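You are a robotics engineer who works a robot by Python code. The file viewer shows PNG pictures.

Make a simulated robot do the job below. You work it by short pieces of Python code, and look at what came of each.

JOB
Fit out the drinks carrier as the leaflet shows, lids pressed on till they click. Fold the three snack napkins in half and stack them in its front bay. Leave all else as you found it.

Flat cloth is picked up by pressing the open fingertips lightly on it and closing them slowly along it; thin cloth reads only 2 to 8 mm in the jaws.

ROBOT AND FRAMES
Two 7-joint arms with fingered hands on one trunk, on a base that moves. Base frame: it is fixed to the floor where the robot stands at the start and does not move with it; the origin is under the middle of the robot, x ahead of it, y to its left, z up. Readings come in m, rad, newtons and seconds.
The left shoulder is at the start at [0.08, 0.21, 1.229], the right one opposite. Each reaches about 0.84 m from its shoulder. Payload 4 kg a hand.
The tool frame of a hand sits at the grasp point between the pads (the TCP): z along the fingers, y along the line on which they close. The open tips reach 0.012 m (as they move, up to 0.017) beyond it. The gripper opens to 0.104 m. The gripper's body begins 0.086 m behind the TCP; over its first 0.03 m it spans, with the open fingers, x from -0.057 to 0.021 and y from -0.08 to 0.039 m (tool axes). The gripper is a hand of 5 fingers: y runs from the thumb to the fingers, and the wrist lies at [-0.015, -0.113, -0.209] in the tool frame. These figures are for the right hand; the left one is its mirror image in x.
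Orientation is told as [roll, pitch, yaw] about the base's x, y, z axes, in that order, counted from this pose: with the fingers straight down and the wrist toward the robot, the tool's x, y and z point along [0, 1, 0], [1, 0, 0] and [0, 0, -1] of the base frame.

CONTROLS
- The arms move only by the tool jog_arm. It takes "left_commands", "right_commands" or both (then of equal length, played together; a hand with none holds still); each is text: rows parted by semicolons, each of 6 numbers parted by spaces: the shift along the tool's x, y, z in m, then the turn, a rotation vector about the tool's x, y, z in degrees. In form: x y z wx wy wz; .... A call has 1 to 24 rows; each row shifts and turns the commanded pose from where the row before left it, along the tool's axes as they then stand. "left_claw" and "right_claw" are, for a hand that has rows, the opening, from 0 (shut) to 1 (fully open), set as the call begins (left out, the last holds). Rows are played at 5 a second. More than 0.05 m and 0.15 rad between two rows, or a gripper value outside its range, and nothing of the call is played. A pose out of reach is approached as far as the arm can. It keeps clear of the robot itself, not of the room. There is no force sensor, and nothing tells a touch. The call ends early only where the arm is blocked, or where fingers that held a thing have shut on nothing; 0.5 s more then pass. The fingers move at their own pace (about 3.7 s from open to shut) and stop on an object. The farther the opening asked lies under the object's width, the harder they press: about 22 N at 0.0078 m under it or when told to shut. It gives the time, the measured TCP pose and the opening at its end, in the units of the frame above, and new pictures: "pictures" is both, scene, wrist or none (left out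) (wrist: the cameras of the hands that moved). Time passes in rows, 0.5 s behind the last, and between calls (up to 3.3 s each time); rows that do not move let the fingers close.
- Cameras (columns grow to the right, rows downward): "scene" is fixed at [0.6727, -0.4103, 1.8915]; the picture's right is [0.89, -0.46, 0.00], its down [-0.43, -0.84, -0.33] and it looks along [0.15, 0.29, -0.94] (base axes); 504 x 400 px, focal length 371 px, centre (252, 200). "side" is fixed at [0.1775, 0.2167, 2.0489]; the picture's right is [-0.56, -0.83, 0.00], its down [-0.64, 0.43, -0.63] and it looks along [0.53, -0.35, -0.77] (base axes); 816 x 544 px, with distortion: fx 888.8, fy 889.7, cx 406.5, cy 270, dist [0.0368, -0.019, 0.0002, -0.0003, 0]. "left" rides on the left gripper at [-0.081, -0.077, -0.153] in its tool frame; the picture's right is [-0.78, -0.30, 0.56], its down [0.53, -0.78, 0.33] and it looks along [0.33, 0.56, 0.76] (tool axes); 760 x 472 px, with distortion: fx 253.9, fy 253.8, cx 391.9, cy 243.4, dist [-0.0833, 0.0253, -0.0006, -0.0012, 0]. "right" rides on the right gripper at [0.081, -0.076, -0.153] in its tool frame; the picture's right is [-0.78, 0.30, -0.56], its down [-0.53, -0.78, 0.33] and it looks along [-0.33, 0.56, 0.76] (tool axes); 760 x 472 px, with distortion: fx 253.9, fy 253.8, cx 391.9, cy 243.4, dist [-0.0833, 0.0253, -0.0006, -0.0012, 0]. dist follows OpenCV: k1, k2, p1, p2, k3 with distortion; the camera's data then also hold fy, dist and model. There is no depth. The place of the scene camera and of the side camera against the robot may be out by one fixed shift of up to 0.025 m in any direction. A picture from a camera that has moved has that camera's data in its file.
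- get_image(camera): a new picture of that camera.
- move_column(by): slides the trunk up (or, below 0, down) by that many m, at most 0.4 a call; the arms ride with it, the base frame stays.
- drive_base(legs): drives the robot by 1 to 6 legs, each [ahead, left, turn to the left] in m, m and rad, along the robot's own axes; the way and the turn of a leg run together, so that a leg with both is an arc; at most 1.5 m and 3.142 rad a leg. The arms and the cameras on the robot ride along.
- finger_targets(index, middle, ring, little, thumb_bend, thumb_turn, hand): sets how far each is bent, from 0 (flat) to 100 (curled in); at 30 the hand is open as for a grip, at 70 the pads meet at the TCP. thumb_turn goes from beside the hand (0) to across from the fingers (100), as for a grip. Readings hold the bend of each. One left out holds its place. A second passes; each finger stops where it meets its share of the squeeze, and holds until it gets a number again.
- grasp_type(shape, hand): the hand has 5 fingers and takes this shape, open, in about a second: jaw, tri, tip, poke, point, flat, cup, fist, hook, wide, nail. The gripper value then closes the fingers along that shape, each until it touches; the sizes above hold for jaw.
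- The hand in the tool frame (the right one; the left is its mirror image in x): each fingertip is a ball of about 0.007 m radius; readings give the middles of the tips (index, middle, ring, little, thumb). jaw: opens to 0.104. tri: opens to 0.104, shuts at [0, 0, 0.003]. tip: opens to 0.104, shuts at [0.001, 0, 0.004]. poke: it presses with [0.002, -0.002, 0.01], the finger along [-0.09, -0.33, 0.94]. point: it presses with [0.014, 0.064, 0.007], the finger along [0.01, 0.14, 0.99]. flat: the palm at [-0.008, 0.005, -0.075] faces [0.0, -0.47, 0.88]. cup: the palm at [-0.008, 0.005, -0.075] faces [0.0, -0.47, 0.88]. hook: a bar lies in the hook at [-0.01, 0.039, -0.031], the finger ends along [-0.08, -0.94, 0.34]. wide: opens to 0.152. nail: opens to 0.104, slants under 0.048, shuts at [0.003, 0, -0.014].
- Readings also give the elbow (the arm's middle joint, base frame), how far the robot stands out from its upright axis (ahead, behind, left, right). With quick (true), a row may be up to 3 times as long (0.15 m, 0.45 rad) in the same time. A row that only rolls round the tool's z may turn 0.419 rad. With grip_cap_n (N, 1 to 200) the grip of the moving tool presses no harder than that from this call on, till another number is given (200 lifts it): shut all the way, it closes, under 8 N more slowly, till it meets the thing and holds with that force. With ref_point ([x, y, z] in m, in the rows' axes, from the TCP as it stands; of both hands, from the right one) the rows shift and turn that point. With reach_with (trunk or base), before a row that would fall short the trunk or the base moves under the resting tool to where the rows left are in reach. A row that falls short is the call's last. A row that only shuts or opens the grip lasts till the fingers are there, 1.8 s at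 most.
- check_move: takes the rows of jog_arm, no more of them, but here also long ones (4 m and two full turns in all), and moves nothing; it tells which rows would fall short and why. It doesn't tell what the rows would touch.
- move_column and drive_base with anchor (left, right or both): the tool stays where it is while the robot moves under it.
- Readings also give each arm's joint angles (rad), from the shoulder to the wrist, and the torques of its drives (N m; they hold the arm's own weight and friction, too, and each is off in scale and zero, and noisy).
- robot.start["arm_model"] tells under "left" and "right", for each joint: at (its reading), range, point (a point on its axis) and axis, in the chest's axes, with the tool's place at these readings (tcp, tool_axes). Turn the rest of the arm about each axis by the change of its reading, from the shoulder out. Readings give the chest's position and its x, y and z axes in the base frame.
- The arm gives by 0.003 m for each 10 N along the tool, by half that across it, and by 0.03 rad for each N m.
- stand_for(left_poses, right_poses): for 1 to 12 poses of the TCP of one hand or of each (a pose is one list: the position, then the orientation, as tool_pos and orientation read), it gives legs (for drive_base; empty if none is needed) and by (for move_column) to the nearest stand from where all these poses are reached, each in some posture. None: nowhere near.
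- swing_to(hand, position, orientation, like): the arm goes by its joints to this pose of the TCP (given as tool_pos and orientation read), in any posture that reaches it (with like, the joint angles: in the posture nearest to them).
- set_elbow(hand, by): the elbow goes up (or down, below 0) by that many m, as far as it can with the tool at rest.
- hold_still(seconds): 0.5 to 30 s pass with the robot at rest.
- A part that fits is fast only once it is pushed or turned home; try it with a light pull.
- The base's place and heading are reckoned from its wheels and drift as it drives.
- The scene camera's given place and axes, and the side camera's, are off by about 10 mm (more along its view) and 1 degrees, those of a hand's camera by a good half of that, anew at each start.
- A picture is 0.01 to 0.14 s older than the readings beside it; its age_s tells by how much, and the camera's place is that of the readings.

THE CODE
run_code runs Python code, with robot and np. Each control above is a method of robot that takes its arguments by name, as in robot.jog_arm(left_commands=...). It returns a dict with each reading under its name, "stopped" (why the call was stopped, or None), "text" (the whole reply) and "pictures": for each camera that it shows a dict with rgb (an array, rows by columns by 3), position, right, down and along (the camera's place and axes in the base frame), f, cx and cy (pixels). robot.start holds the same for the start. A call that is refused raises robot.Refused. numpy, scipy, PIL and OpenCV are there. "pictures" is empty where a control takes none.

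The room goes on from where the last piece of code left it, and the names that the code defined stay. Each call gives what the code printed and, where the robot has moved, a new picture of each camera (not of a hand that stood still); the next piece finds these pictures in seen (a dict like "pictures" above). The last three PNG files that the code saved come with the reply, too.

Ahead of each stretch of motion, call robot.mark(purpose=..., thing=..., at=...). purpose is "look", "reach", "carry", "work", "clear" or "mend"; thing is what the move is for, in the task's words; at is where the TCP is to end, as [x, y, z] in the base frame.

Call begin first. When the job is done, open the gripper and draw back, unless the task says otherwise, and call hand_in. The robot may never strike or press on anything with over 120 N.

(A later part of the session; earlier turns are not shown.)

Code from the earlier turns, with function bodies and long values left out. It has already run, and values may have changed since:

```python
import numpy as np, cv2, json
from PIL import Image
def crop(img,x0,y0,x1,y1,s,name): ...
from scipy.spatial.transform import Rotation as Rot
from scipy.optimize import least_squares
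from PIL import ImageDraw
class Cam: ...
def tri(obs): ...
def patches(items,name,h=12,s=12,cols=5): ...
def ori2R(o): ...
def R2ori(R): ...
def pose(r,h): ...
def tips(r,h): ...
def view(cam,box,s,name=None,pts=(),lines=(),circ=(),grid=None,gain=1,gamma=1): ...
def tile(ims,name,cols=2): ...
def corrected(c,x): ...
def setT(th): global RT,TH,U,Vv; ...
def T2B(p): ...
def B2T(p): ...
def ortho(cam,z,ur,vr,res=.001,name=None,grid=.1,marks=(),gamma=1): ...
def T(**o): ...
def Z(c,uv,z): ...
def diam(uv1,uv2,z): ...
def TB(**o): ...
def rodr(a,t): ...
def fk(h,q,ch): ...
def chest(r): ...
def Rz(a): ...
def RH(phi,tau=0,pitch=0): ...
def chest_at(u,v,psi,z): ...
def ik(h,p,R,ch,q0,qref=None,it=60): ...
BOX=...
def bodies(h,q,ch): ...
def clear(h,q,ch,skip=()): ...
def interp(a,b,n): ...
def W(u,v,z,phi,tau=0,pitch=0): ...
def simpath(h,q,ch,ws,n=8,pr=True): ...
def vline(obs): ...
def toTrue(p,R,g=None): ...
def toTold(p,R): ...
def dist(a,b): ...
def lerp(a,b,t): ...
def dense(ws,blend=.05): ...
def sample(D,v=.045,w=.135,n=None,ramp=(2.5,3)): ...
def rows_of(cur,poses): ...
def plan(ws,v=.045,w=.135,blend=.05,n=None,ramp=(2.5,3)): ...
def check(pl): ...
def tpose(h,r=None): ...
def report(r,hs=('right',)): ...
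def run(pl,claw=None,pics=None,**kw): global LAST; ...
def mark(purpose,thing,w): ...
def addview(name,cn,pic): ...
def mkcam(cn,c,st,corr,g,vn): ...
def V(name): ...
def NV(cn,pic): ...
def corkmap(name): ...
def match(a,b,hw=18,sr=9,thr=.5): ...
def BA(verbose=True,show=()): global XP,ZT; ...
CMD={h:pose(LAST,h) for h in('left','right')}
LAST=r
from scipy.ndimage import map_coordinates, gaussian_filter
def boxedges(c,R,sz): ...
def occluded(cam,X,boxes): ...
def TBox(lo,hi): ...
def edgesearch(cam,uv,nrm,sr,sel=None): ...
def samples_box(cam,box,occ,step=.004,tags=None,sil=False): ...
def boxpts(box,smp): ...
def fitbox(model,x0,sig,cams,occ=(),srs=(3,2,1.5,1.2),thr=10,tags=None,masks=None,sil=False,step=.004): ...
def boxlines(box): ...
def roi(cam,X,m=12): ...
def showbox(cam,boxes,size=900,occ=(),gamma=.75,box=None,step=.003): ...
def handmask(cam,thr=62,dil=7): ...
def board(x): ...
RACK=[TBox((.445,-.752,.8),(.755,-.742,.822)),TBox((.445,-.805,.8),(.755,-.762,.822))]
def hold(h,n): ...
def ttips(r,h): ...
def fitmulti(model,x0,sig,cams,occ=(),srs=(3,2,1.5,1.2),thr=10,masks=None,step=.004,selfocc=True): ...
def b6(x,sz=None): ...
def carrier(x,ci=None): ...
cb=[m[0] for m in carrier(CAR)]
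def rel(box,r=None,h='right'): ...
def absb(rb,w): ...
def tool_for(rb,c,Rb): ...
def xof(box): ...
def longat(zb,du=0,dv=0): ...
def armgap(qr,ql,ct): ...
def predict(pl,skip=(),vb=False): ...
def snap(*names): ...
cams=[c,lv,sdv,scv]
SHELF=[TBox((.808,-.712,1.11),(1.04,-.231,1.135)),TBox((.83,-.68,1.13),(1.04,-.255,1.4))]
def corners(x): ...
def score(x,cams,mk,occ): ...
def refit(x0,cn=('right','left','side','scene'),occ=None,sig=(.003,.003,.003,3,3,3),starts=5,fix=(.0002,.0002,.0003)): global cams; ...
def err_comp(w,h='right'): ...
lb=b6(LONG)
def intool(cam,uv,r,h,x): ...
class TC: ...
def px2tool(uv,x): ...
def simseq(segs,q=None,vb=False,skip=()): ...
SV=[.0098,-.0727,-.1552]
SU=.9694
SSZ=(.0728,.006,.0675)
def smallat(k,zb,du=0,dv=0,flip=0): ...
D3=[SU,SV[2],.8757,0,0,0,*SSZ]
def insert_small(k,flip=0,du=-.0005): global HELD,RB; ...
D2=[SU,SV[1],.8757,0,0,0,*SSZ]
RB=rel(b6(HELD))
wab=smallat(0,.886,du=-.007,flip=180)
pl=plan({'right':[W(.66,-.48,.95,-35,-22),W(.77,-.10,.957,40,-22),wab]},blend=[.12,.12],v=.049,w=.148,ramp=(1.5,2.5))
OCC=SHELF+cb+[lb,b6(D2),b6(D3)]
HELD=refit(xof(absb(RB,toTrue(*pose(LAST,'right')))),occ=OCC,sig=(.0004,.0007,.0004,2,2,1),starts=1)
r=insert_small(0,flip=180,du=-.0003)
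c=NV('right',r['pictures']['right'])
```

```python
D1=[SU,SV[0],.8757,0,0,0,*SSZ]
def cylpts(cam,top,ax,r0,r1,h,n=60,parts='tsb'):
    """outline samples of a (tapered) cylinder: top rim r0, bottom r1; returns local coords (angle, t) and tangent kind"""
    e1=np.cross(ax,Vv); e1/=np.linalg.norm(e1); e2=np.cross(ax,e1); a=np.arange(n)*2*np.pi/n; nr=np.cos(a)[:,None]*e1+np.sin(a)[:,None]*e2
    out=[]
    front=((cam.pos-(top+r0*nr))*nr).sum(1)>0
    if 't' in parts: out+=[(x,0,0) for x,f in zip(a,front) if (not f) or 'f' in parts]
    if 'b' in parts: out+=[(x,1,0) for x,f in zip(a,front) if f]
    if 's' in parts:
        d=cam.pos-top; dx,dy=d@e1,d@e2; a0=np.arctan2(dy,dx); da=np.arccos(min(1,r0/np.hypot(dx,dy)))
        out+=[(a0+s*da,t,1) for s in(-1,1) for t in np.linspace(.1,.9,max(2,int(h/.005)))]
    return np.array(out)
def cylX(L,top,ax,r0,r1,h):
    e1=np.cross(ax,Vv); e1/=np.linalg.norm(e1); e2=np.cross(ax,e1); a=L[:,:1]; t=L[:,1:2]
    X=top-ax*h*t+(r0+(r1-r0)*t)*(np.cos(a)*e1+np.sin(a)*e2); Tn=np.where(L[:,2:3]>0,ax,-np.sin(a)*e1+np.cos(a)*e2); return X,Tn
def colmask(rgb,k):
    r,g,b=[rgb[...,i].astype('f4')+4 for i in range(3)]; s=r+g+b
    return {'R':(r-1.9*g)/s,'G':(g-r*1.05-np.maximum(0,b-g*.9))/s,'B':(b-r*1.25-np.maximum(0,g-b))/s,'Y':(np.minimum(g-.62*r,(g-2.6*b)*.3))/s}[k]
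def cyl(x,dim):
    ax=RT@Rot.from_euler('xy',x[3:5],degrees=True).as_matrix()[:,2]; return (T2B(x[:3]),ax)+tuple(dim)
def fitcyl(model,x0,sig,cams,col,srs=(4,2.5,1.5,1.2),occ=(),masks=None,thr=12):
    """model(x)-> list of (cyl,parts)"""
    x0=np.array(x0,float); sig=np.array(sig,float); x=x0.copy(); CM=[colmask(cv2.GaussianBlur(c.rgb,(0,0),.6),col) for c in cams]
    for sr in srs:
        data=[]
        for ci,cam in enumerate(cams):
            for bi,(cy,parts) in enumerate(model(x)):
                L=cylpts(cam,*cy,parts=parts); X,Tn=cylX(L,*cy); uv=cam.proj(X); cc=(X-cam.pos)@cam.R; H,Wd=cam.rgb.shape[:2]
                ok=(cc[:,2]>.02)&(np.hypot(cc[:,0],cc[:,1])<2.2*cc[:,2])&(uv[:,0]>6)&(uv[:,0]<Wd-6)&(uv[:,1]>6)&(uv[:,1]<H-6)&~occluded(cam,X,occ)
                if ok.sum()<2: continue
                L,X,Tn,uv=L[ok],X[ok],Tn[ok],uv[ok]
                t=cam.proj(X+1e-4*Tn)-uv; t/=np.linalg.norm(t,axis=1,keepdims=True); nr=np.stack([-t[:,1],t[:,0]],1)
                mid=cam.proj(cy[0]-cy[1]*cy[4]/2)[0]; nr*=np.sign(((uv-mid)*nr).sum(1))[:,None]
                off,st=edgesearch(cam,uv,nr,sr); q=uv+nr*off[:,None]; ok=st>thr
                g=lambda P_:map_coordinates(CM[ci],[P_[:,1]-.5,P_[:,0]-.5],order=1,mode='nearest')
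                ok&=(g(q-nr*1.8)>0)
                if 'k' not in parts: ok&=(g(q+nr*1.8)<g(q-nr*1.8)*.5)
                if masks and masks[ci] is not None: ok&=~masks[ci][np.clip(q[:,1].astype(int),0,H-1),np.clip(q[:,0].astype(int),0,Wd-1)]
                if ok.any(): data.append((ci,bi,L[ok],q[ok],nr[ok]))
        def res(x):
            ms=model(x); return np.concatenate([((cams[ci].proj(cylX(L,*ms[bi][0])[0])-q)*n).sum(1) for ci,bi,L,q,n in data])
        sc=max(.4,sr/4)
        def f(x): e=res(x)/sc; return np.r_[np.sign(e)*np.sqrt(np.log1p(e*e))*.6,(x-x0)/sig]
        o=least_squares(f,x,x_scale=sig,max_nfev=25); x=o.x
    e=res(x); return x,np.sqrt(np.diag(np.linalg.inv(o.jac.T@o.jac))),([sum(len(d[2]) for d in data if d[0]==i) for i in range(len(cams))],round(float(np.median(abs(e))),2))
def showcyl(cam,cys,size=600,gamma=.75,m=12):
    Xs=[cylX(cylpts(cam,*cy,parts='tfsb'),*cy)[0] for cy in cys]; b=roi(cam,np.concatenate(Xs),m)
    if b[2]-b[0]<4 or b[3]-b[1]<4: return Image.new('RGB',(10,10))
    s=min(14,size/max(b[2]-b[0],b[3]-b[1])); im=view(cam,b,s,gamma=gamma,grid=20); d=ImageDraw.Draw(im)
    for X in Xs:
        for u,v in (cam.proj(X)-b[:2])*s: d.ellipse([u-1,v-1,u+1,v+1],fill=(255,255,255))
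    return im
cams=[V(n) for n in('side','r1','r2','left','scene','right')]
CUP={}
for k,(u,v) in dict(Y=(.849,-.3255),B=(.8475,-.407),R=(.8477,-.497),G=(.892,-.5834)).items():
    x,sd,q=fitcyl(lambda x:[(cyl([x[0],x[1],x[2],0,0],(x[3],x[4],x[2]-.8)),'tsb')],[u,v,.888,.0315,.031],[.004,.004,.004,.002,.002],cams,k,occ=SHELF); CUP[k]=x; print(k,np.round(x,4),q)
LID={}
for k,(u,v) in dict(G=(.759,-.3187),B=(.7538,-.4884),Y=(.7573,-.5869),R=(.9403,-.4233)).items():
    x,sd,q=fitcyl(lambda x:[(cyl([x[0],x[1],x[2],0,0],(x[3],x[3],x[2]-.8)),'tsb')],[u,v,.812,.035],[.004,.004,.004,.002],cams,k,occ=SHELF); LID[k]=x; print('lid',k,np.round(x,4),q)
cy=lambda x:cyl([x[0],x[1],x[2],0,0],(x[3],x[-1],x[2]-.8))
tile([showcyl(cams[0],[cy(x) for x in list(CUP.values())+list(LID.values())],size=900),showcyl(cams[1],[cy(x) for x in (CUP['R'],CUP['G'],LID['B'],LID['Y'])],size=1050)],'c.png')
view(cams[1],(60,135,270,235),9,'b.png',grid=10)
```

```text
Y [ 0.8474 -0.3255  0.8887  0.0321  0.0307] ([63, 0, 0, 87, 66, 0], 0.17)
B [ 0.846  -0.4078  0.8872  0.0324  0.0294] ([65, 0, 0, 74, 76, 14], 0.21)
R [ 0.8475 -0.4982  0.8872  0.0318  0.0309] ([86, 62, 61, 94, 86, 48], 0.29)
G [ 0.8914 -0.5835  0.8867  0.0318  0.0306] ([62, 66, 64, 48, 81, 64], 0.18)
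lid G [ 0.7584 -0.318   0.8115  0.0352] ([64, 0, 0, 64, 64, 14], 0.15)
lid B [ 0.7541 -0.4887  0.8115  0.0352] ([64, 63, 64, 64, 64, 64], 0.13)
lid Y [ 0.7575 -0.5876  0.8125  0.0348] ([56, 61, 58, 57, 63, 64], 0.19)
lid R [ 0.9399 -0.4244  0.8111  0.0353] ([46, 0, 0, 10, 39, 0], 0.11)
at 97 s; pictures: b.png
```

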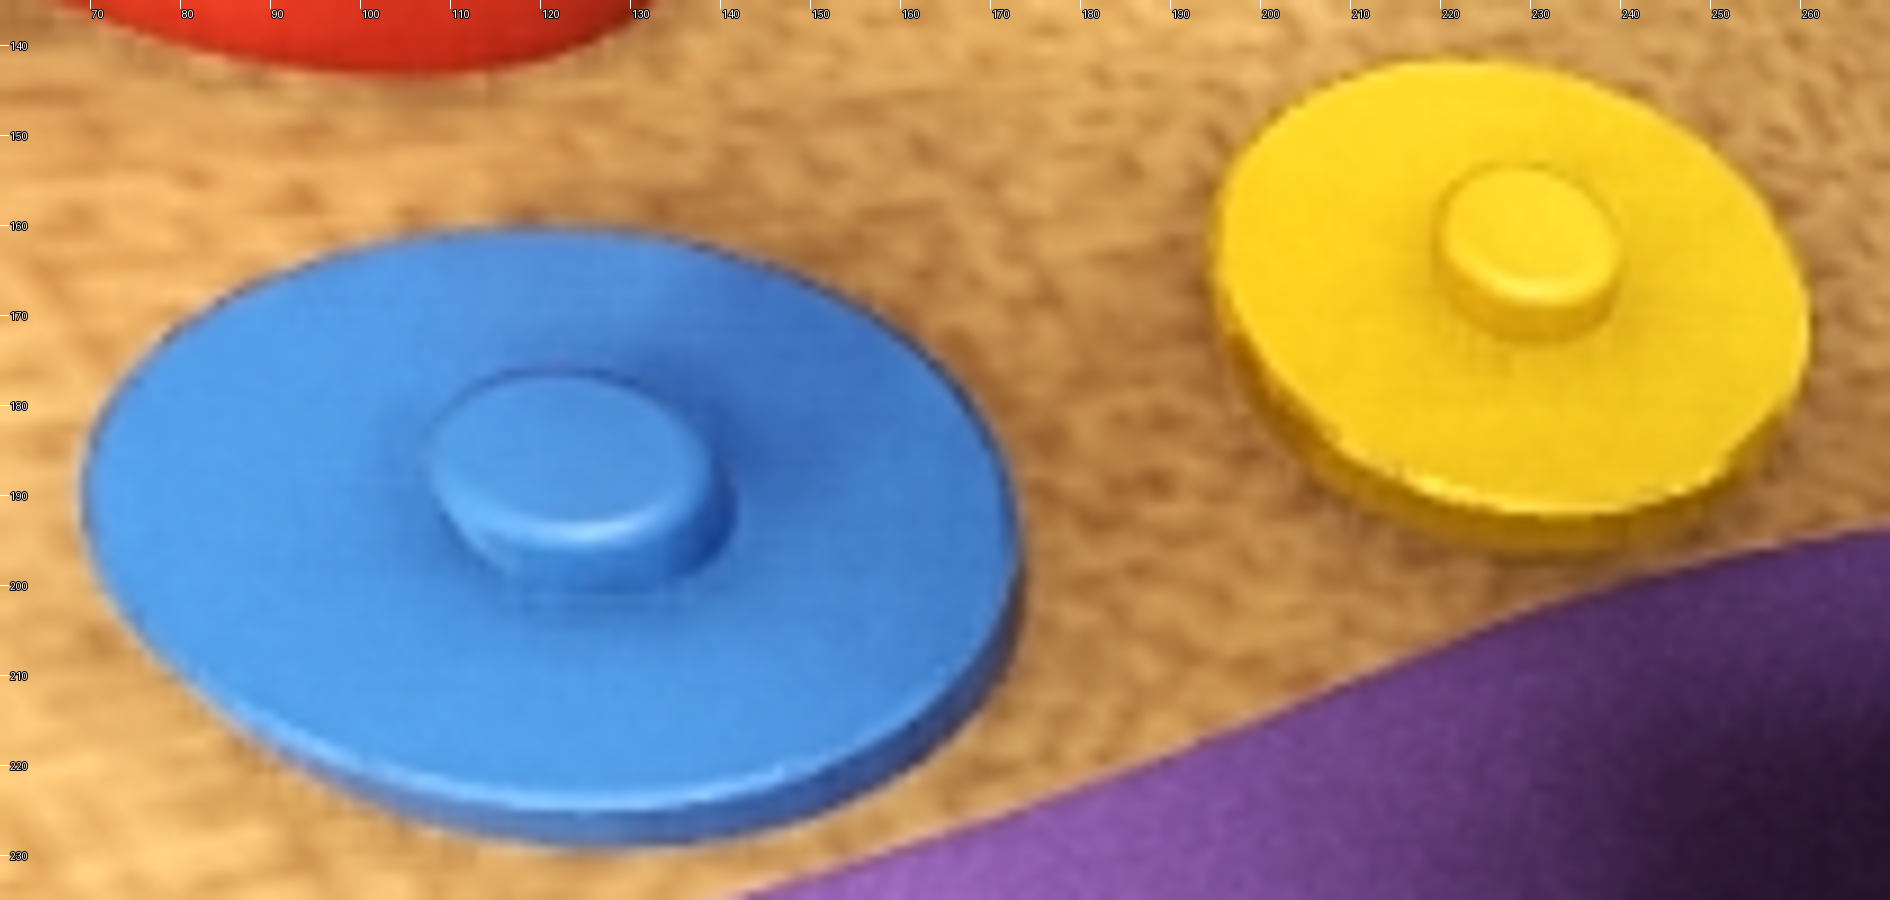

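```python
CU=.968; CV=dict(R=.0512,Y=-.0315,G=-.114,B=-.1967)
BOX['cups']=((.815,-.615,.8),(.925,-.29,.888))
def cw(k,z,phi,tau,du=0,dv=0): return W(CUP[k][0]+du,CUP[k][1]+dv,z,phi,tau)
def pw(k,z,phi,tau,du=0,dv=0): return W(CU+du,CV[k]+dv,z,phi,tau)
segs=[('to R',[W(.958,.0097,.925,90,-22),W(.775,-.10,.935,55,-21),W(.775,-.45,.915,15,-20),cw('R',.912,10,-20),cw('R',.8825,10,-20)],[.025,.1,.05,.015]),
('place R',[cw('R',.897,10,-20),W(.775,-.485,.93,12,-20),W(.765,-.12,.985,50,-20),pw('R',.98,80,-20,-.004),pw('R',.8905,80,-20)],[.01,.04,.1,.02]),
('to Y',[pw('R',.93,80,-20,-.004),W(.79,-.08,.935,35,-5),W(.78,-.29,.915,-5,8),cw('Y',.912,-10,10),cw('Y',.8825,-10,10)],[.025,.1,.05,.015]),
('place Y',[cw('Y',.897,-10,10),W(.78,-.32,.935,-12,10),W(.765,-.14,.985,-30,10),pw('Y',.98,-70,10,-.004),pw('Y',.8905,-70,10)],[.01,.04,.08,.02]),
('to G',[pw('Y',.93,-70,10,-.004),W(.77,-.15,.935,-45,10),W(.78,-.52,.915,-35,10),cw('G',.908,-35,10),cw('G',.8825,-35,10)],[.025,.1,.05,.015]),
('place G',[cw('G',.897,-35,10),W(.81,-.53,.905,-35,10),W(.765,-.45,.95,-35,10),W(.755,-.17,.985,-45,10),pw('G',.98,-70,10,-.004),pw('G',.8905,-70,10)],[.01,.03,.04,.08,.02]),
('to B',[pw('G',.93,-70,10,-.004),W(.78,-.16,.935,-40,10),W(.78,-.38,.915,-15,10),cw('B',.912,-15,10),cw('B',.8825,-15,10)],[.025,.1,.05,.015]),
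('place B',[cw('B',.897,-15,10),W(.78,-.39,.935,-18,10),W(.765,-.17,.985,-45,10),W(.87,-.175,.98,-65,10),pw('B',.975,-70,10,-.004),pw('B',.8905,-70,10)],[.01,.04,.06,.04,.02])]
q=simseq(segs)
```

```text
to R 19 err 0.0 d 0.442 q [ 0.97  0.63  0.63  1.35  0.06 -1.29 -1.2 ] max6 1.59 elb [ 0.56 -0.23  0.98] (0.024, 'link', 'shelf', 16) (0.1, 'upper', 'cam', 6)
place R 21 err 0.0 d 0.534 q [ 0.32  0.91  0.2   0.82  0.34 -1.19 -1.35] max6 1.77 elb [ 0.6  -0.11  1.03] (0.028, 'wrist', 'shelf', 0) (0.1, 'upper', 'cam', 11)
to Y 17 err 0.0 d 0.39 q [ 0.62  0.48  0.7   1.6   0.11 -1.44 -0.4 ] max6 1.63 elb [ 0.52 -0.18  0.96] (0.019, 'cam', 'shelf', 14) (0.092, 'upper', 'cam', 7)
place Y 16 err 0.0 d 0.565 q [ 0.1   1.06  0.37  0.57 -0.98 -1.48  1.7 ] max6 1.78 elb [ 0.6  -0.05  1.07] (0.019, 'cam', 'wall', 14) (0.068, 'upper', 'cam', 8)
to G 20 err 0.0 d 0.535 q [ 1.19  0.98  0.73  0.81 -0.18 -1.1  -0.42] max6 1.69 elb [ 0.62 -0.3   1.05] (-0.017, 'wrist', 'shelf', 18) (0.063, 'upper', 'cam', 4)
place G 20 err 0.0 d 0.532 q [ 0.16  0.93  0.47  0.84 -0.99 -1.45  1.47] max6 1.81 elb [ 0.59 -0.07  1.04] (-0.017, 'wrist', 'shelf', 0) (0.065, 'upper', 'cam', 12)
to B 14 err 0.0 d 0.421 q [ 0.77  0.62  0.8   1.46  0.05 -1.44 -0.55] max6 1.61 elb [ 0.56 -0.2   0.98] (0.015, 'cam', 'shelf', 11) (0.066, 'upper', 'cam', 4)
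place B 16 err 0.0 d 0.51 q [ 0.24  0.87  0.56  0.98 -0.98 -1.37  1.28] max6 1.78 elb [ 0.59 -0.1   1.02] (0.015, 'palm', 'shelf', 11) (0.063, 'upper', 'cam', 8)
at 97 s; pictures: none, as the robot has not moved
```

```python
def ease_release(pl,h='right',k=2,dz=.0007):
    """first rows barely rise while the fingers open"""
    pre=[(CMD[h][0]+[0,0,dz*(i+1)],CMD[h][1]) for i in range(k)]; pl[h]=pre+pl[h]; return pl
wg=cw('R',.882,10,-20)
pl=ease_release(plan({'right':[W(.958,.0097,.925,90,-22),W(.775,-.10,.935,55,-21),W(.775,-.47,.915,15,-20),cw('R',.912,10,-20),wg]},blend=[.025,.1,.05,.012],v=.046)); predict(pl)
mark('reach','red cup',wg)
r=run(pl,claw={'right':.8},pics='wrist'); print(r['right_fingertips'])
```

```text
right rows 21 ikerr 0.0 d 0.443 q [ 0.97  0.63  0.63  1.35  0.06 -1.29 -1.2 ] elb [ 0.56 -0.23  0.98] clear (0.023, 'link', 'shelf', 18)
arms gap (0.1, 'upper', 'cam', 8)
right t 102.4 uvz [ 0.8475 -0.4981  0.8828] err mm [-0.   0.1  0.8] deg [0.17 0.03 0.1 ] grip 0.0862 q [ 0.98  0.63  0.62  1.36  0.07 -1.3  -1.2 ] elb [ 0.56 -0.23  0.98] chest z 1.228
[[0.0089, 0.0484, 0.0036], [-0.0082, 0.0488, 0.0042], [-0.025, -0.0065, -0.0552], [-0.0354, -0.0081, -0.0622], [-0.0005, -0.05, 0.0029]]
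at 102 s; pictures: scene, right, side
```

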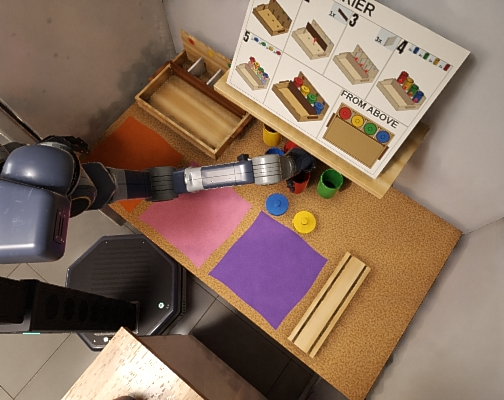

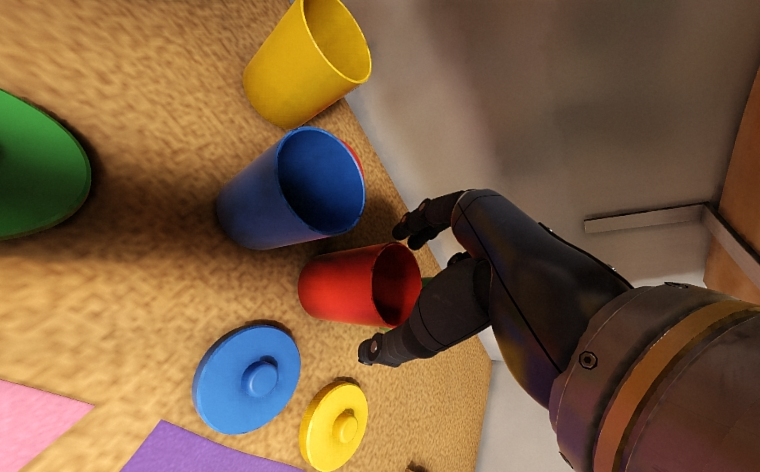

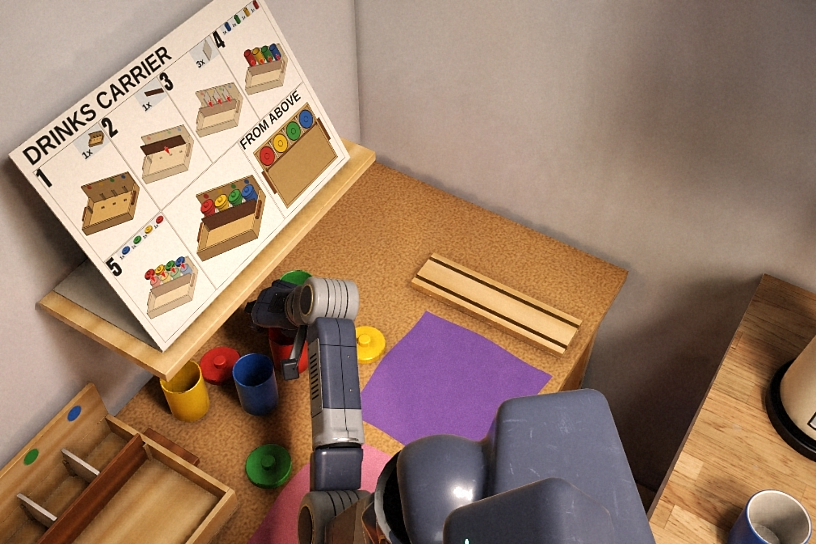

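```python
cams=snap('right','side','scene'); mk=[handmask(cams[0]),None,None]
print(B2T(tri([(cams[0],(337,38)),(cams[1],(181,375))])[0]))
CUP0={k:v.copy() for k,v in CUP.items()}
def fitcup(k,x0,cams,zf=.8,srs=(6,4,2.5,1.5),mk=None,sig=(.004,.004,.001,1,1),occ=SHELF):
    x,sd,q=fitcyl(lambda x:[(cyl(x,(.0317,.0309,.087)),'tsb')],x0,sig,cams,k,occ=occ,srs=srs,masks=mk); print(k,np.round(x,4),np.round(sd,4),q); return x
y0=B2T(cams[0].onz([(337,38)],.887))[0]; print(y0)
xs={}
for k,uv in dict(Y=y0[:2],B=CUP['B'][:2],R=CUP['R'][:2]).items(): xs[k]=fitcup(k,[*uv,.887,0,0],cams,mk=mk)
tile([showcyl(c,[cyl(x,(.0317,.0309,.087)) for x in xs.values()],size=640) for c in cams],'c.png',cols=3)
tp=np.array(r['right_fingertips'])
for p,R in pl['right']:
    p,R=toTrue(p,R); X=B2T(p+tp@R.T); d=np.hypot(X[:,0]-.8474,X[:,1]+.3255)-.032
    if d.min()<.05: print(np.round(B2T(p),3),'side gap',np.round(d.min()-.007,3),'tip bottom z',np.round(X[d.argmin(),2]-.007,3))
print(LAST['text'])
```

```text
[ 0.93289564 -0.33854223  0.88776752]
[ 0.93300949 -0.3380259   0.887     ]
Y [ 0.9339 -0.3388  0.8893 -0.0103 -0.6503] [0.0004 0.0002 0.0002 0.2447 0.3957] ([57, 32, 33], 0.13)
B [ 0.8472 -0.4089  0.8869 -0.1695 -0.1359] [0.0005 0.0004 0.0005 0.9108 0.9032] ([14, 35, 21], 0.25)
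R [ 0.8473 -0.4976  0.8874 -0.0803 -0.2482] [0.0005 0.0005 0.0003 0.4375 0.352 ] ([67, 45, 38], 0.27)
[ 0.775 -0.28   0.925] side gap 0.033 tip bottom z 0.917
[ 0.775 -0.323  0.923] side gap -0.007 tip bottom z 0.915
[ 0.775 -0.367  0.921] side gap -0.004 tip bottom z 0.907
[ 0.775 -0.411  0.918] side gap 0.029 tip bottom z 0.905
time_s: 102.4
left_tool_pos: [0.3901, 0.2582, 0.8751]
left_orientation: [0.0, 0.002, 0.438]
left_grip_width: 0.1036
left_shape: jaw
left_bend: [30.0, 30.0, 30.0, 30.0, 30.0, 97.0]
left_fingertips: [[-0.0055, 0.0574, 0.0034], [0.0106, 0.0588, 0.0042], [0.0282, 0.0598, -0.0001], [0.0428, 0.0571, -0.0188], [0.0002, -0.0585, 0.0022]]
left_joint angles: [-0.559, -0.045, -0.307, 2.093, -0.112, -1.41, 0.145]
left_joint torques: [-1.31, 4.84, -0.89, 6.51, -0.05, 0.81, -0.13]
left_elbow: [0.032, 0.152, 0.929]
right_tool_pos: [0.9759, -0.0912, 0.8828]
right_orientation: [-0.346, 0.0, 0.613]
right_grip_width: 0.0862
right_shape: tri
right_bend: [38.0, 38.0, 95.0, 96.0, 36.0, 99.0]
right_fingertips: [[0.0089, 0.0484, 0.0036], [-0.0082, 0.0488, 0.0042], [-0.025, -0.0065, -0.0552], [-0.0354, -0.0081, -0.0622], [-0.0005, -0.05, 0.0029]]
right_joint angles: [0.976, 0.632, 0.623, 1.365, 0.07, -1.304, -1.201]
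right_joint torques: [-0.89, 12.16, -1.69, 5.17, 0.39, 0.78, 0.13]
right_elbow: [0.604, 0.026, 0.977]
right joints allow a turn about the tool's z of: [3.142, -1.745]
trunk travel left (down, up): [-0.604, 0.236]
robot x, y, heading: [0.2204, 0.0029, 1.133]
stands out: [0.38, 0.27, 0.31, 0.77]
chest position: [0.2217, 0.0049, 1.228]
chest axes: [[0.4219, 0.9066, -0.0013], [-0.9066, 0.4219, 0.0014], [0.0018, 0.0006, 1.0]]
at 102 s; pictures: c.png
```

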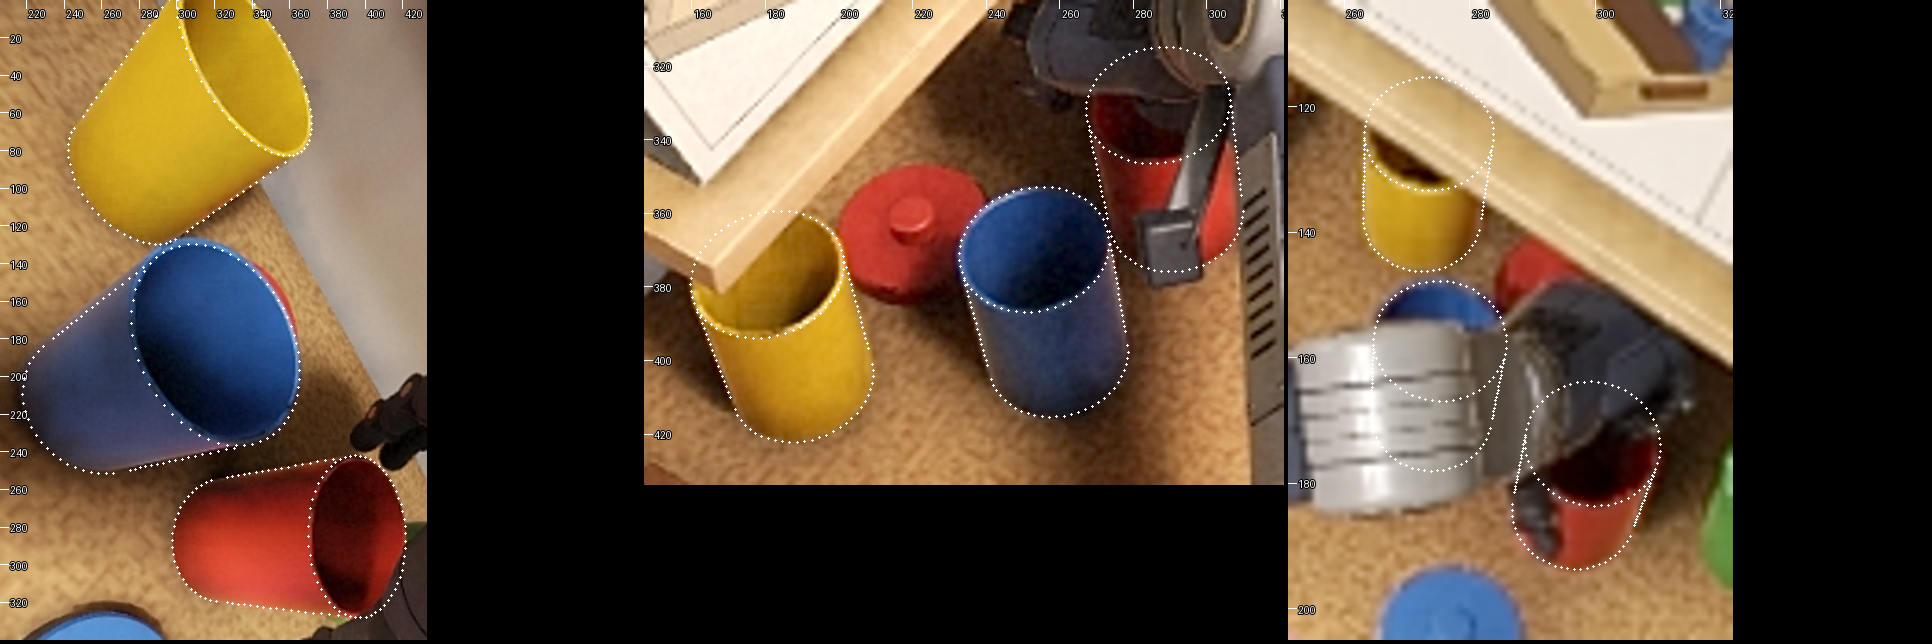

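```python
CUP['Y'][:2]=[.9335,-.3385]
def relc(x,r=None):
    p,R=toTrue(*pose(r or LAST,'right')); c=cyl(x,()); return R.T@(c[0]-p),R.T@c[1]
def absc(rc,w):
    top=B2T(w[0]+w[1]@rc[0]); a=B2T(w[1]@rc[1]); return np.r_[top,np.degrees(np.arctan2(-a[1],np.hypot(a[0],a[2]))),np.degrees(np.arctan2(a[0],a[2]))]
def upright(rc,top,phi,tau,gain=1.):
    R=RH(phi,tau); a=R@rc[1]; k=np.cross(a,[0,0,1]); R=Rot.from_rotvec(k*gain).as_matrix()@R; return T2B(top)-R@rc[0],R
r=run(hold('right',3),claw={'right':0},grip_cap_n=10,pics='wrist'); print(r['right_fingertips'])
c=NV('right',r['pictures']['right']); x=fitcup('R',[*CUP['R'][:2],.887,0,0],[c]+snap('side','scene'),mk=[handmask(c),None,None],sig=(.002,.002,.0005,1,1)); RC=relc(x); print(RC)
wab=upright(RC,[CU-.002,CV['R'],.887+.087],80,-20)
pl=plan({'right':[cw('R',.898,10,-20),W(.76,-.49,.955,14,-20),W(.765,-.12,.985,50,-20),wab]},blend=[.01,.05,.1],v=.04); predict(pl)
mark('carry','red cup',pw('R',.8905,80,-20))
if r['right_grip_width']>.05:
    r=run(pl,pics='wrist'); print(r['right_fingertips'])
    cams=snap('right','left','side','scene'); mk=[handmask(cams[0]),None,None,None]
    HC=fitcup('R',absc(RC,toTrue(*pose(r,'right'))),cams,mk=mk,sig=(.002,.002,.001,3,3),occ=SHELF+cb)
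    tile([showcyl(c,[cyl(HC,(.0317,.0309,.087))],size=480) for c in cams],'c.png',cols=4)
```

```text
right t 105.0 uvz [ 0.8477 -0.4978  0.8826] err mm [0.2 0.3 0.6] deg [0.17 0.03 0.1 ] grip 0.0572 q [ 0.97  0.63  0.62  1.36  0.07 -1.3  -1.2 ] elb [ 0.56 -0.23  0.98] chest z 1.228
[[0.0076, 0.0317, 0.0041], [-0.0083, 0.0319, 0.0038], [-0.0251, -0.0074, -0.063], [-0.0357, -0.0076, -0.0686], [-0.0004, -0.0398, 0.0026]]
R [ 0.8452 -0.4984  0.8873  0.0165  0.1014] [0.0005 0.0004 0.0003 0.3968 0.3947] ([52, 32, 45], 0.17)
(array([-0.00171791, -0.00256906, -0.00433422]), array([-0.33969583,  0.00169129, -0.94053383]))
right rows 21 ikerr 0.0 d 0.519 q [ 0.31  1.    0.18  0.92  0.31 -1.37 -1.25] elb [ 0.62 -0.11  1.05] clear (0.028, 'wrist', 'shelf', 0)
arms gap (0.1, 'upper', 'cam', 13)
right t 109.6 uvz [0.9673 0.0543 0.9709] err mm [1.  0.5 1.6] deg [0.08 0.02 0.  ] grip 0.0559 q [ 0.31  1.    0.2   0.95  0.3  -1.38 -1.25] elb [ 0.62 -0.1   1.05] chest z 1.2285
[[0.0081, 0.0334, 0.0038], [-0.0083, 0.0319, 0.0038], [-0.0245, -0.0036, -0.0655], [-0.0365, -0.0051, -0.0698], [-0.0004, -0.0398, 0.0026]]
R [ 0.9653  0.0519  0.977   0.2617 -1.5307] [0.0006 0.0004 0.0002 0.3204 0.4666] ([64, 65, 0, 49], 0.21)
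at 110 s; pictures: scene, right, side, c.png
```

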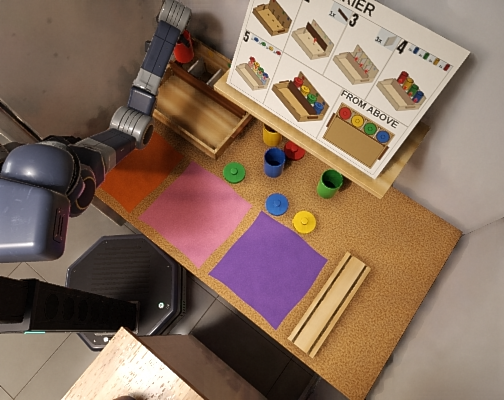

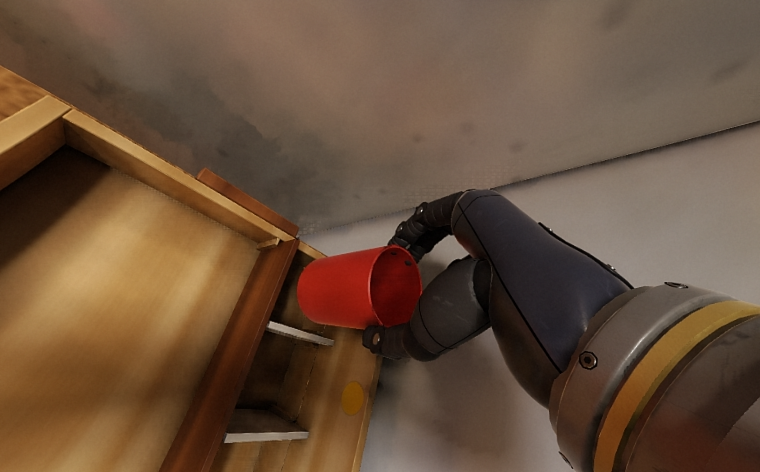

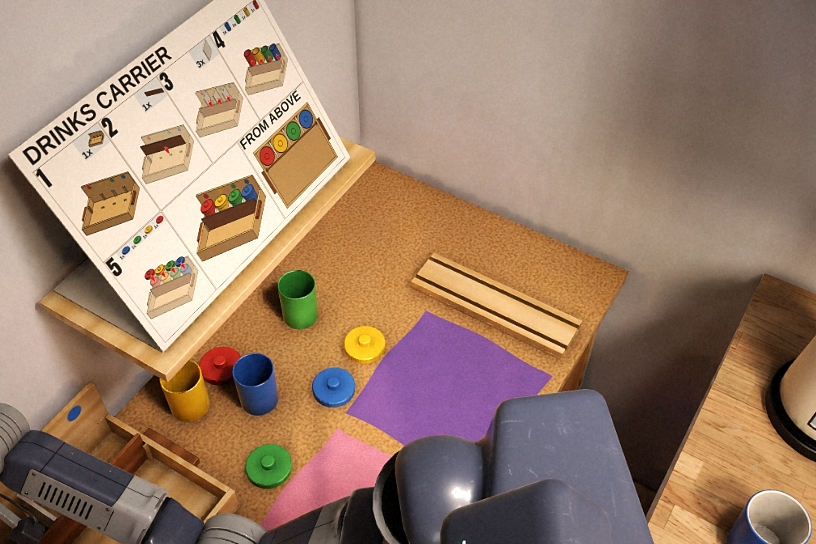

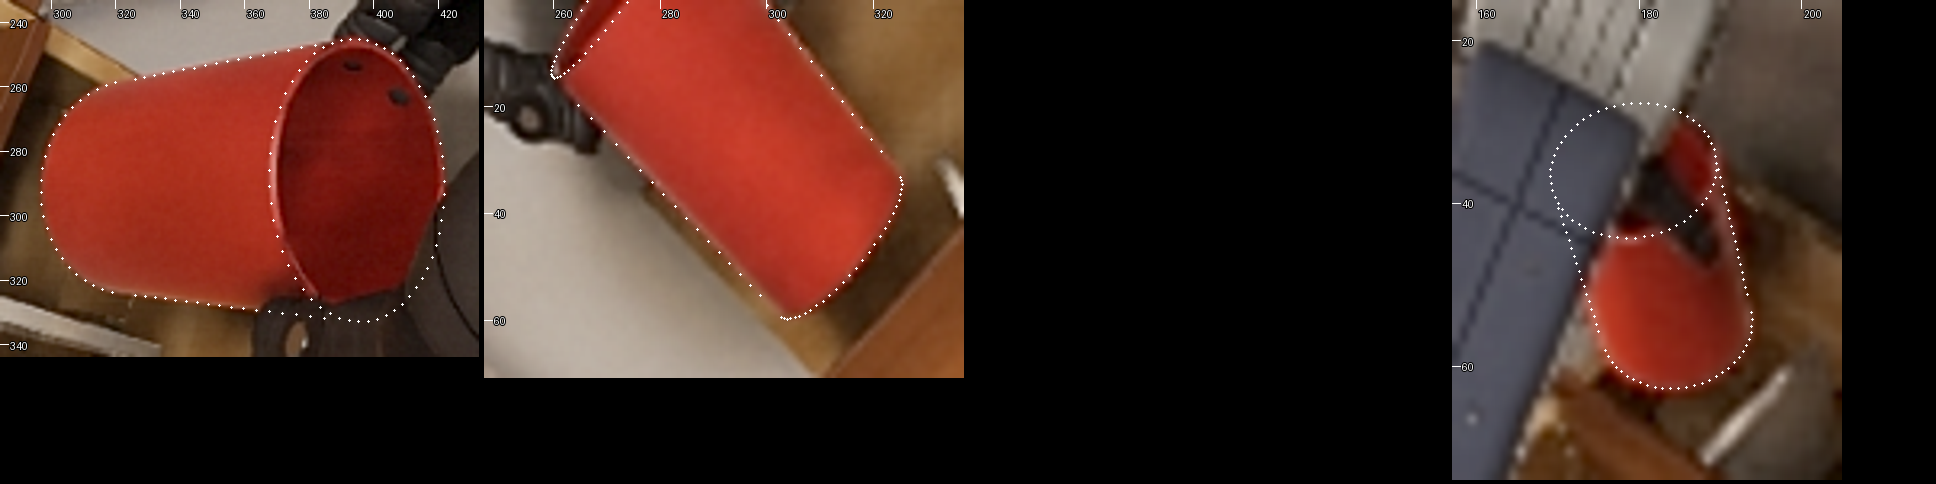

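```python
RC=relc(HC); 
def setcup(k,phi,tau,gain=.7):
    w1=err_comp(upright(RC,[CU,CV[k],.966],phi,tau,gain)); w2=err_comp(upright(RC,[CU,CV[k],.8953],phi,tau,gain))
    pl=plan({'right':[w1,w2]},blend=.003,v=.013,ramp=(2,4)); predict(pl)
    r=run(pl,pics='wrist'); print(r['right_fingertips'],'cup',np.round(absc(RC,toTrue(*pose(r,'right'))),4)); return r
r=setcup('R',80,-20)
cams=snap('right','left','side','scene'); mk=[handmask(cams[0]),None,None,None]
DIV=[lb,b6(D1),b6(D2),b6(D3)]
HC=fitcup('R',absc(RC,toTrue(*pose(r,'right'))),cams,mk=mk,sig=(.002,.002,.002,2,2),occ=SHELF+cb[:4]+DIV,srs=(3,2,1.5))
for k in 'BGY': fitcup(k,[*CUP[k][:2],.887,0,0],cams[2:],srs=(3,2,1.5))
```

```text
right rows 10 ikerr 0.0 d 0.539 q [ 0.32  0.93  0.21  0.79  0.33 -1.19 -1.34] elb [ 0.61 -0.11  1.03] clear (0.042, 'palm', 'back', 9)
arms gap (0.129, 'upper', 'cam', 8)
right t 111.8 uvz [0.9699 0.0539 0.8902] err mm [1.  0.8 2.6] deg [-0.02 -0.31 -0.11] grip 0.0559 q [ 0.32  0.92  0.21  0.81  0.33 -1.2  -1.34] elb [ 0.61 -0.11  1.03] chest z 1.2285
[[0.0074, 0.0327, 0.0034], [-0.0083, 0.0319, 0.0038], [-0.0245, -0.0036, -0.0655], [-0.0365, -0.0051, -0.0698], [-0.001, -0.0402, 0.0036]] cup [ 0.9679  0.0515  0.8963 -0.0819 -0.8303]
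R [ 0.967   0.0509  0.8977 -0.2398 -0.5759] [0.0007 0.0005 0.0005 0.7893 1.1246] ([16, 38, 0, 3], 0.18)
B [ 0.8467 -0.408   0.8864 -0.2266 -0.7092] [0.0004 0.0004 0.0006 0.409  0.3805] ([70, 78], 0.17)
G [ 0.8911 -0.584   0.8867  0.1828 -0.4841] [0.0006 0.0004 0.0006 0.4583 0.4828] ([79, 82], 0.34)
Y [ 0.9341 -0.3391  0.8879 -0.1067 -0.6442] [0.0009 0.0007 0.0009 0.6352 0.7184] ([31, 33], 0.19)
at 112 s; pictures: scene, right, side
```

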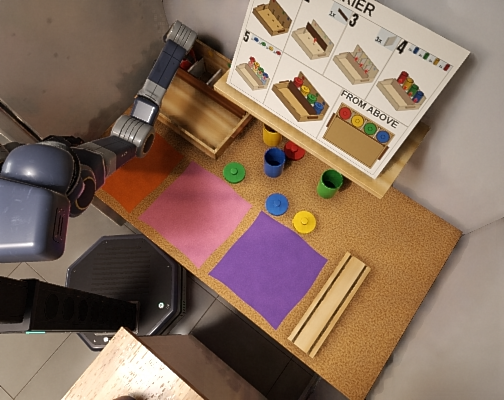

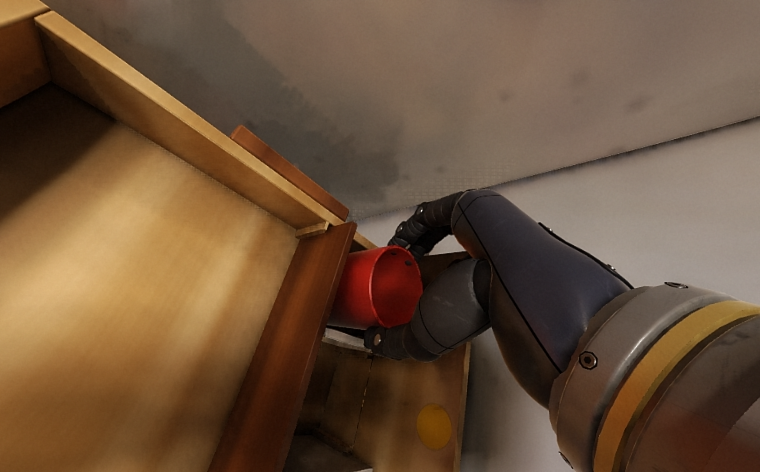

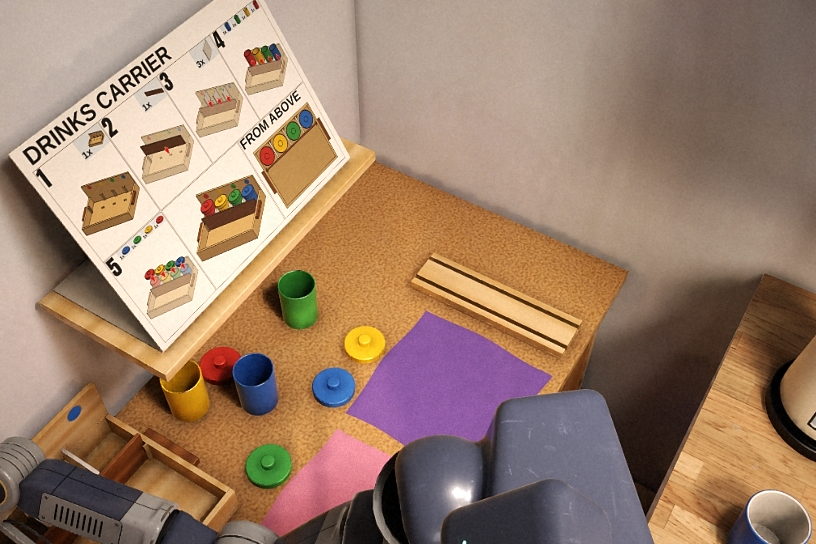

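```python
wg=cw('B',.8825,-15,10)
pl=ease_release(plan({'right':[pw('R',.935,80,-20,-.002,.002),W(.785,-.08,.94,35,-5),W(.77,-.385,.917,-10,9),cw('B',.911,-15,10),wg]},blend=[.02,.1,.05,.012],v=.046),k=3,dz=.0004); predict(pl)
mark('reach','blue cup',wg)
r=run(pl,claw={'right':.8},pics='wrist'); print(r['right_fingertips'])
cams=snap('right','left','side','scene'); mk=[handmask(cams[0]),None,None,None]
x=fitcup('B',[*CUP['B'][:2],.887,0,0],[cams[0]]+cams[2:],mk=[mk[0],None,None],srs=(4,2,1.5))
PL={}; PL['R']=fitcup('R',[CU,CV['R'],.8955,0,0],[cams[1],cams[3]],occ=SHELF+cb[:4]+DIV,sig=(.003,.003,.002,.3,.3),srs=(3,2,1.5))
```

```text
right rows 22 ikerr 0.0 d 0.421 q [ 0.8   0.6   0.75  1.46  0.07 -1.44 -0.53] elb [ 0.56 -0.2   0.97] clear (0.015, 'cam', 'shelf', 19)
arms gap (0.092, 'upper', 'cam', 10)
right t 117.4 uvz [ 0.8459 -0.4073  0.8832] err mm [-0.   0.5  0.7] deg [ 0.11  0.09 -0.11] grip 0.0825 q [ 0.81  0.6   0.74  1.47  0.08 -1.45 -0.52] elb [ 0.56 -0.2   0.97] chest z 1.2286
[[0.0092, 0.0478, 0.004], [-0.0086, 0.0491, 0.0035], [-0.0245, -0.0067, -0.0547], [-0.0368, -0.0077, -0.0625], [0.0, -0.0507, 0.0028]]
B [ 0.8477 -0.4084  0.8871  0.0077 -0.0965] [0.0012 0.0013 0.001  0.9698 0.8608] ([0, 9, 2], 0.1)
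R [ 0.9669  0.0498  0.8966  0.0666 -0.0645] [0.0008 0.0004 0.0003 0.2857 0.2948] ([40, 41], 0.18)
at 117 s; pictures: scene, right, side
```

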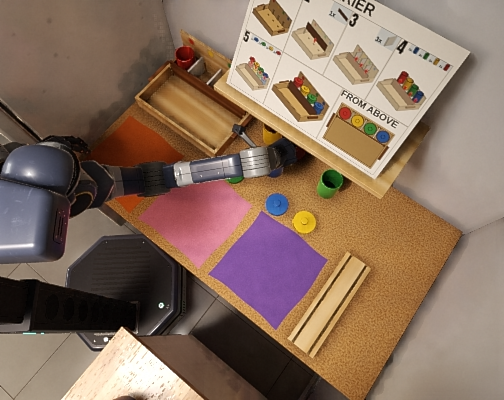

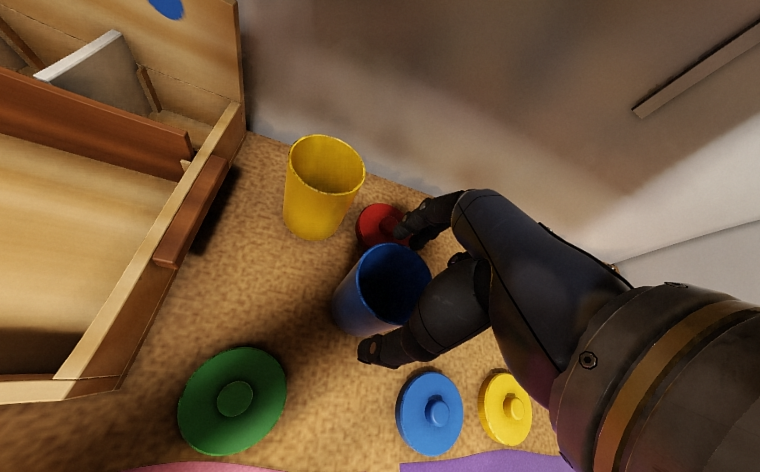

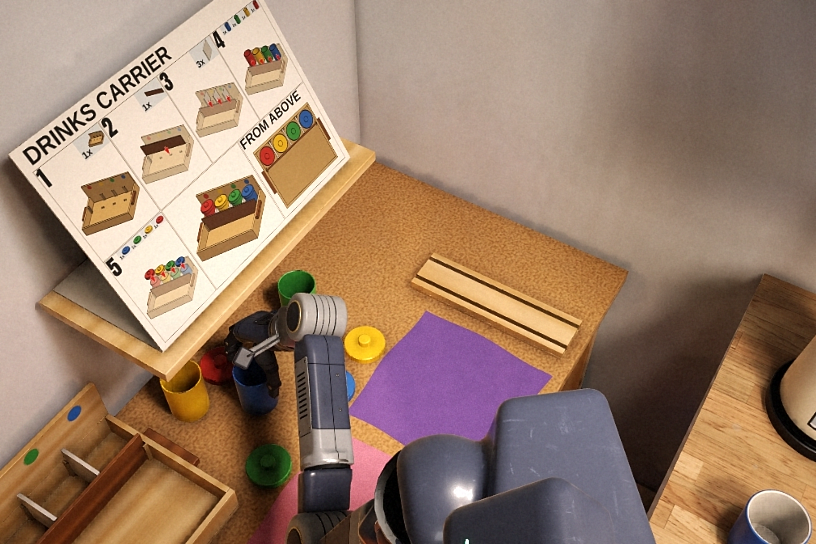

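```python
def handmask(cam,thr=62,dil=7):
    im=cv2.GaussianBlur(cam.rgb,(0,0),.8).astype(int); r_,g_,b_=im[...,0],im[...,1],im[...,2]
    m=((r_-b_)<14)&(im.max(2)<thr+40)&~(b_>1.7*r_+6)&~(g_>1.35*r_+5)
    return cv2.dilate(m.astype('u1'),np.ones((dil,dil)))>0
def gripcup(k):
    global RC
    r=run(hold('right',3),claw={'right':0},grip_cap_n=10,pics='wrist'); print(r['right_fingertips'])
    c=NV('right',r['pictures']['right']); x=fitcup(k,[*CUP[k][:2],.887,0,0],[c]+snap('side','scene'),mk=[handmask(c,dil=3),None,None],sig=(.002,.002,.0005,1,1)); RC=relc(x); print(RC); return r['right_grip_width']>.05
def lookcup(k,extra=()):
    global cams,HC,RC
    cams=snap('right','left','side','scene'); mk=[handmask(cams[0],dil=3),None,None,None]
    HC=fitcup(k,absc(RC,toTrue(*pose(LAST,'right'))),cams,mk=mk,sig=(.0015,.0015,.0007,2,2),occ=SHELF+cb+DIV); RC=relc(HC)
    tile([showcyl(c,[cyl(HC,(.0317,.0309,.087))],size=480) for c in cams],'c.png',cols=4)
ok=gripcup('B')
wab=upright(RC,[CU-.002,CV['B'],.887+.087],-70,10)
pl=plan({'right':[cw('B',.897,-15,10),W(.765,-.39,.95,-18,10),W(.76,-.165,.98,-45,10),W(.87,-.17,.977,-65,10),wab]},blend=[.01,.04,.06,.04],v=.04); predict(pl)
mark('carry','blue cup',pw('B',.8905,-70,10))
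if ok: r=run(pl,pics='wrist'); print(r['right_fingertips']); lookcup('B')
```

```text
right t 119.5 uvz [ 0.846  -0.4072  0.8834] err mm [0.  0.6 0.9] deg [ 0.06  0.1  -0.11] grip 0.0565 q [ 0.81  0.6   0.74  1.47  0.08 -1.45 -0.52] elb [ 0.55 -0.2   0.97] chest z 1.2286
[[0.0093, 0.0353, 0.0041], [-0.0086, 0.0365, 0.004], [-0.0255, -0.0067, -0.0633], [-0.0357, -0.0062, -0.0686], [0.0006, -0.036, 0.0038]]
B [ 0.8458 -0.4085  0.887  -0.1406 -0.2264] [0.0008 0.0008 0.0005 0.933  0.8967] ([1, 11, 0], 0.12)
(array([-0.00067287,  0.00018594, -0.00380128]), array([ 0.17542384, -0.00645435, -0.98447185]))
right rows 16 ikerr 0.0 d 0.495 q [ 0.27  0.97  0.47  1.08 -0.94 -1.55  1.16] elb [ 0.61 -0.1   1.04] clear (0.014, 'palm', 'shelf', 15)
arms gap (0.07, 'upper', 'cam', 9)
right t 123.2 uvz [ 0.9674 -0.1955  0.9715] err mm [0.2 0.6 1.1] deg [0.28 0.   0.  ] grip 0.0568 q [ 0.27  0.96  0.46  1.1  -0.94 -1.56  1.15] elb [ 0.61 -0.09  1.04] chest z 1.2286
[[0.0093, 0.0353, 0.0041], [-0.0086, 0.0365, 0.004], [-0.0252, -0.0043, -0.0647], [-0.0377, -0.005, -0.0712], [0.0008, -0.0362, 0.0027]]
B [ 0.9654 -0.1951  0.975   1.3646  0.0279] [0.0007 0.0006 0.0007 1.1432 1.7147] ([2, 0, 12, 0], 0.09)
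at 123 s; pictures: scene, right, side, c.png
```

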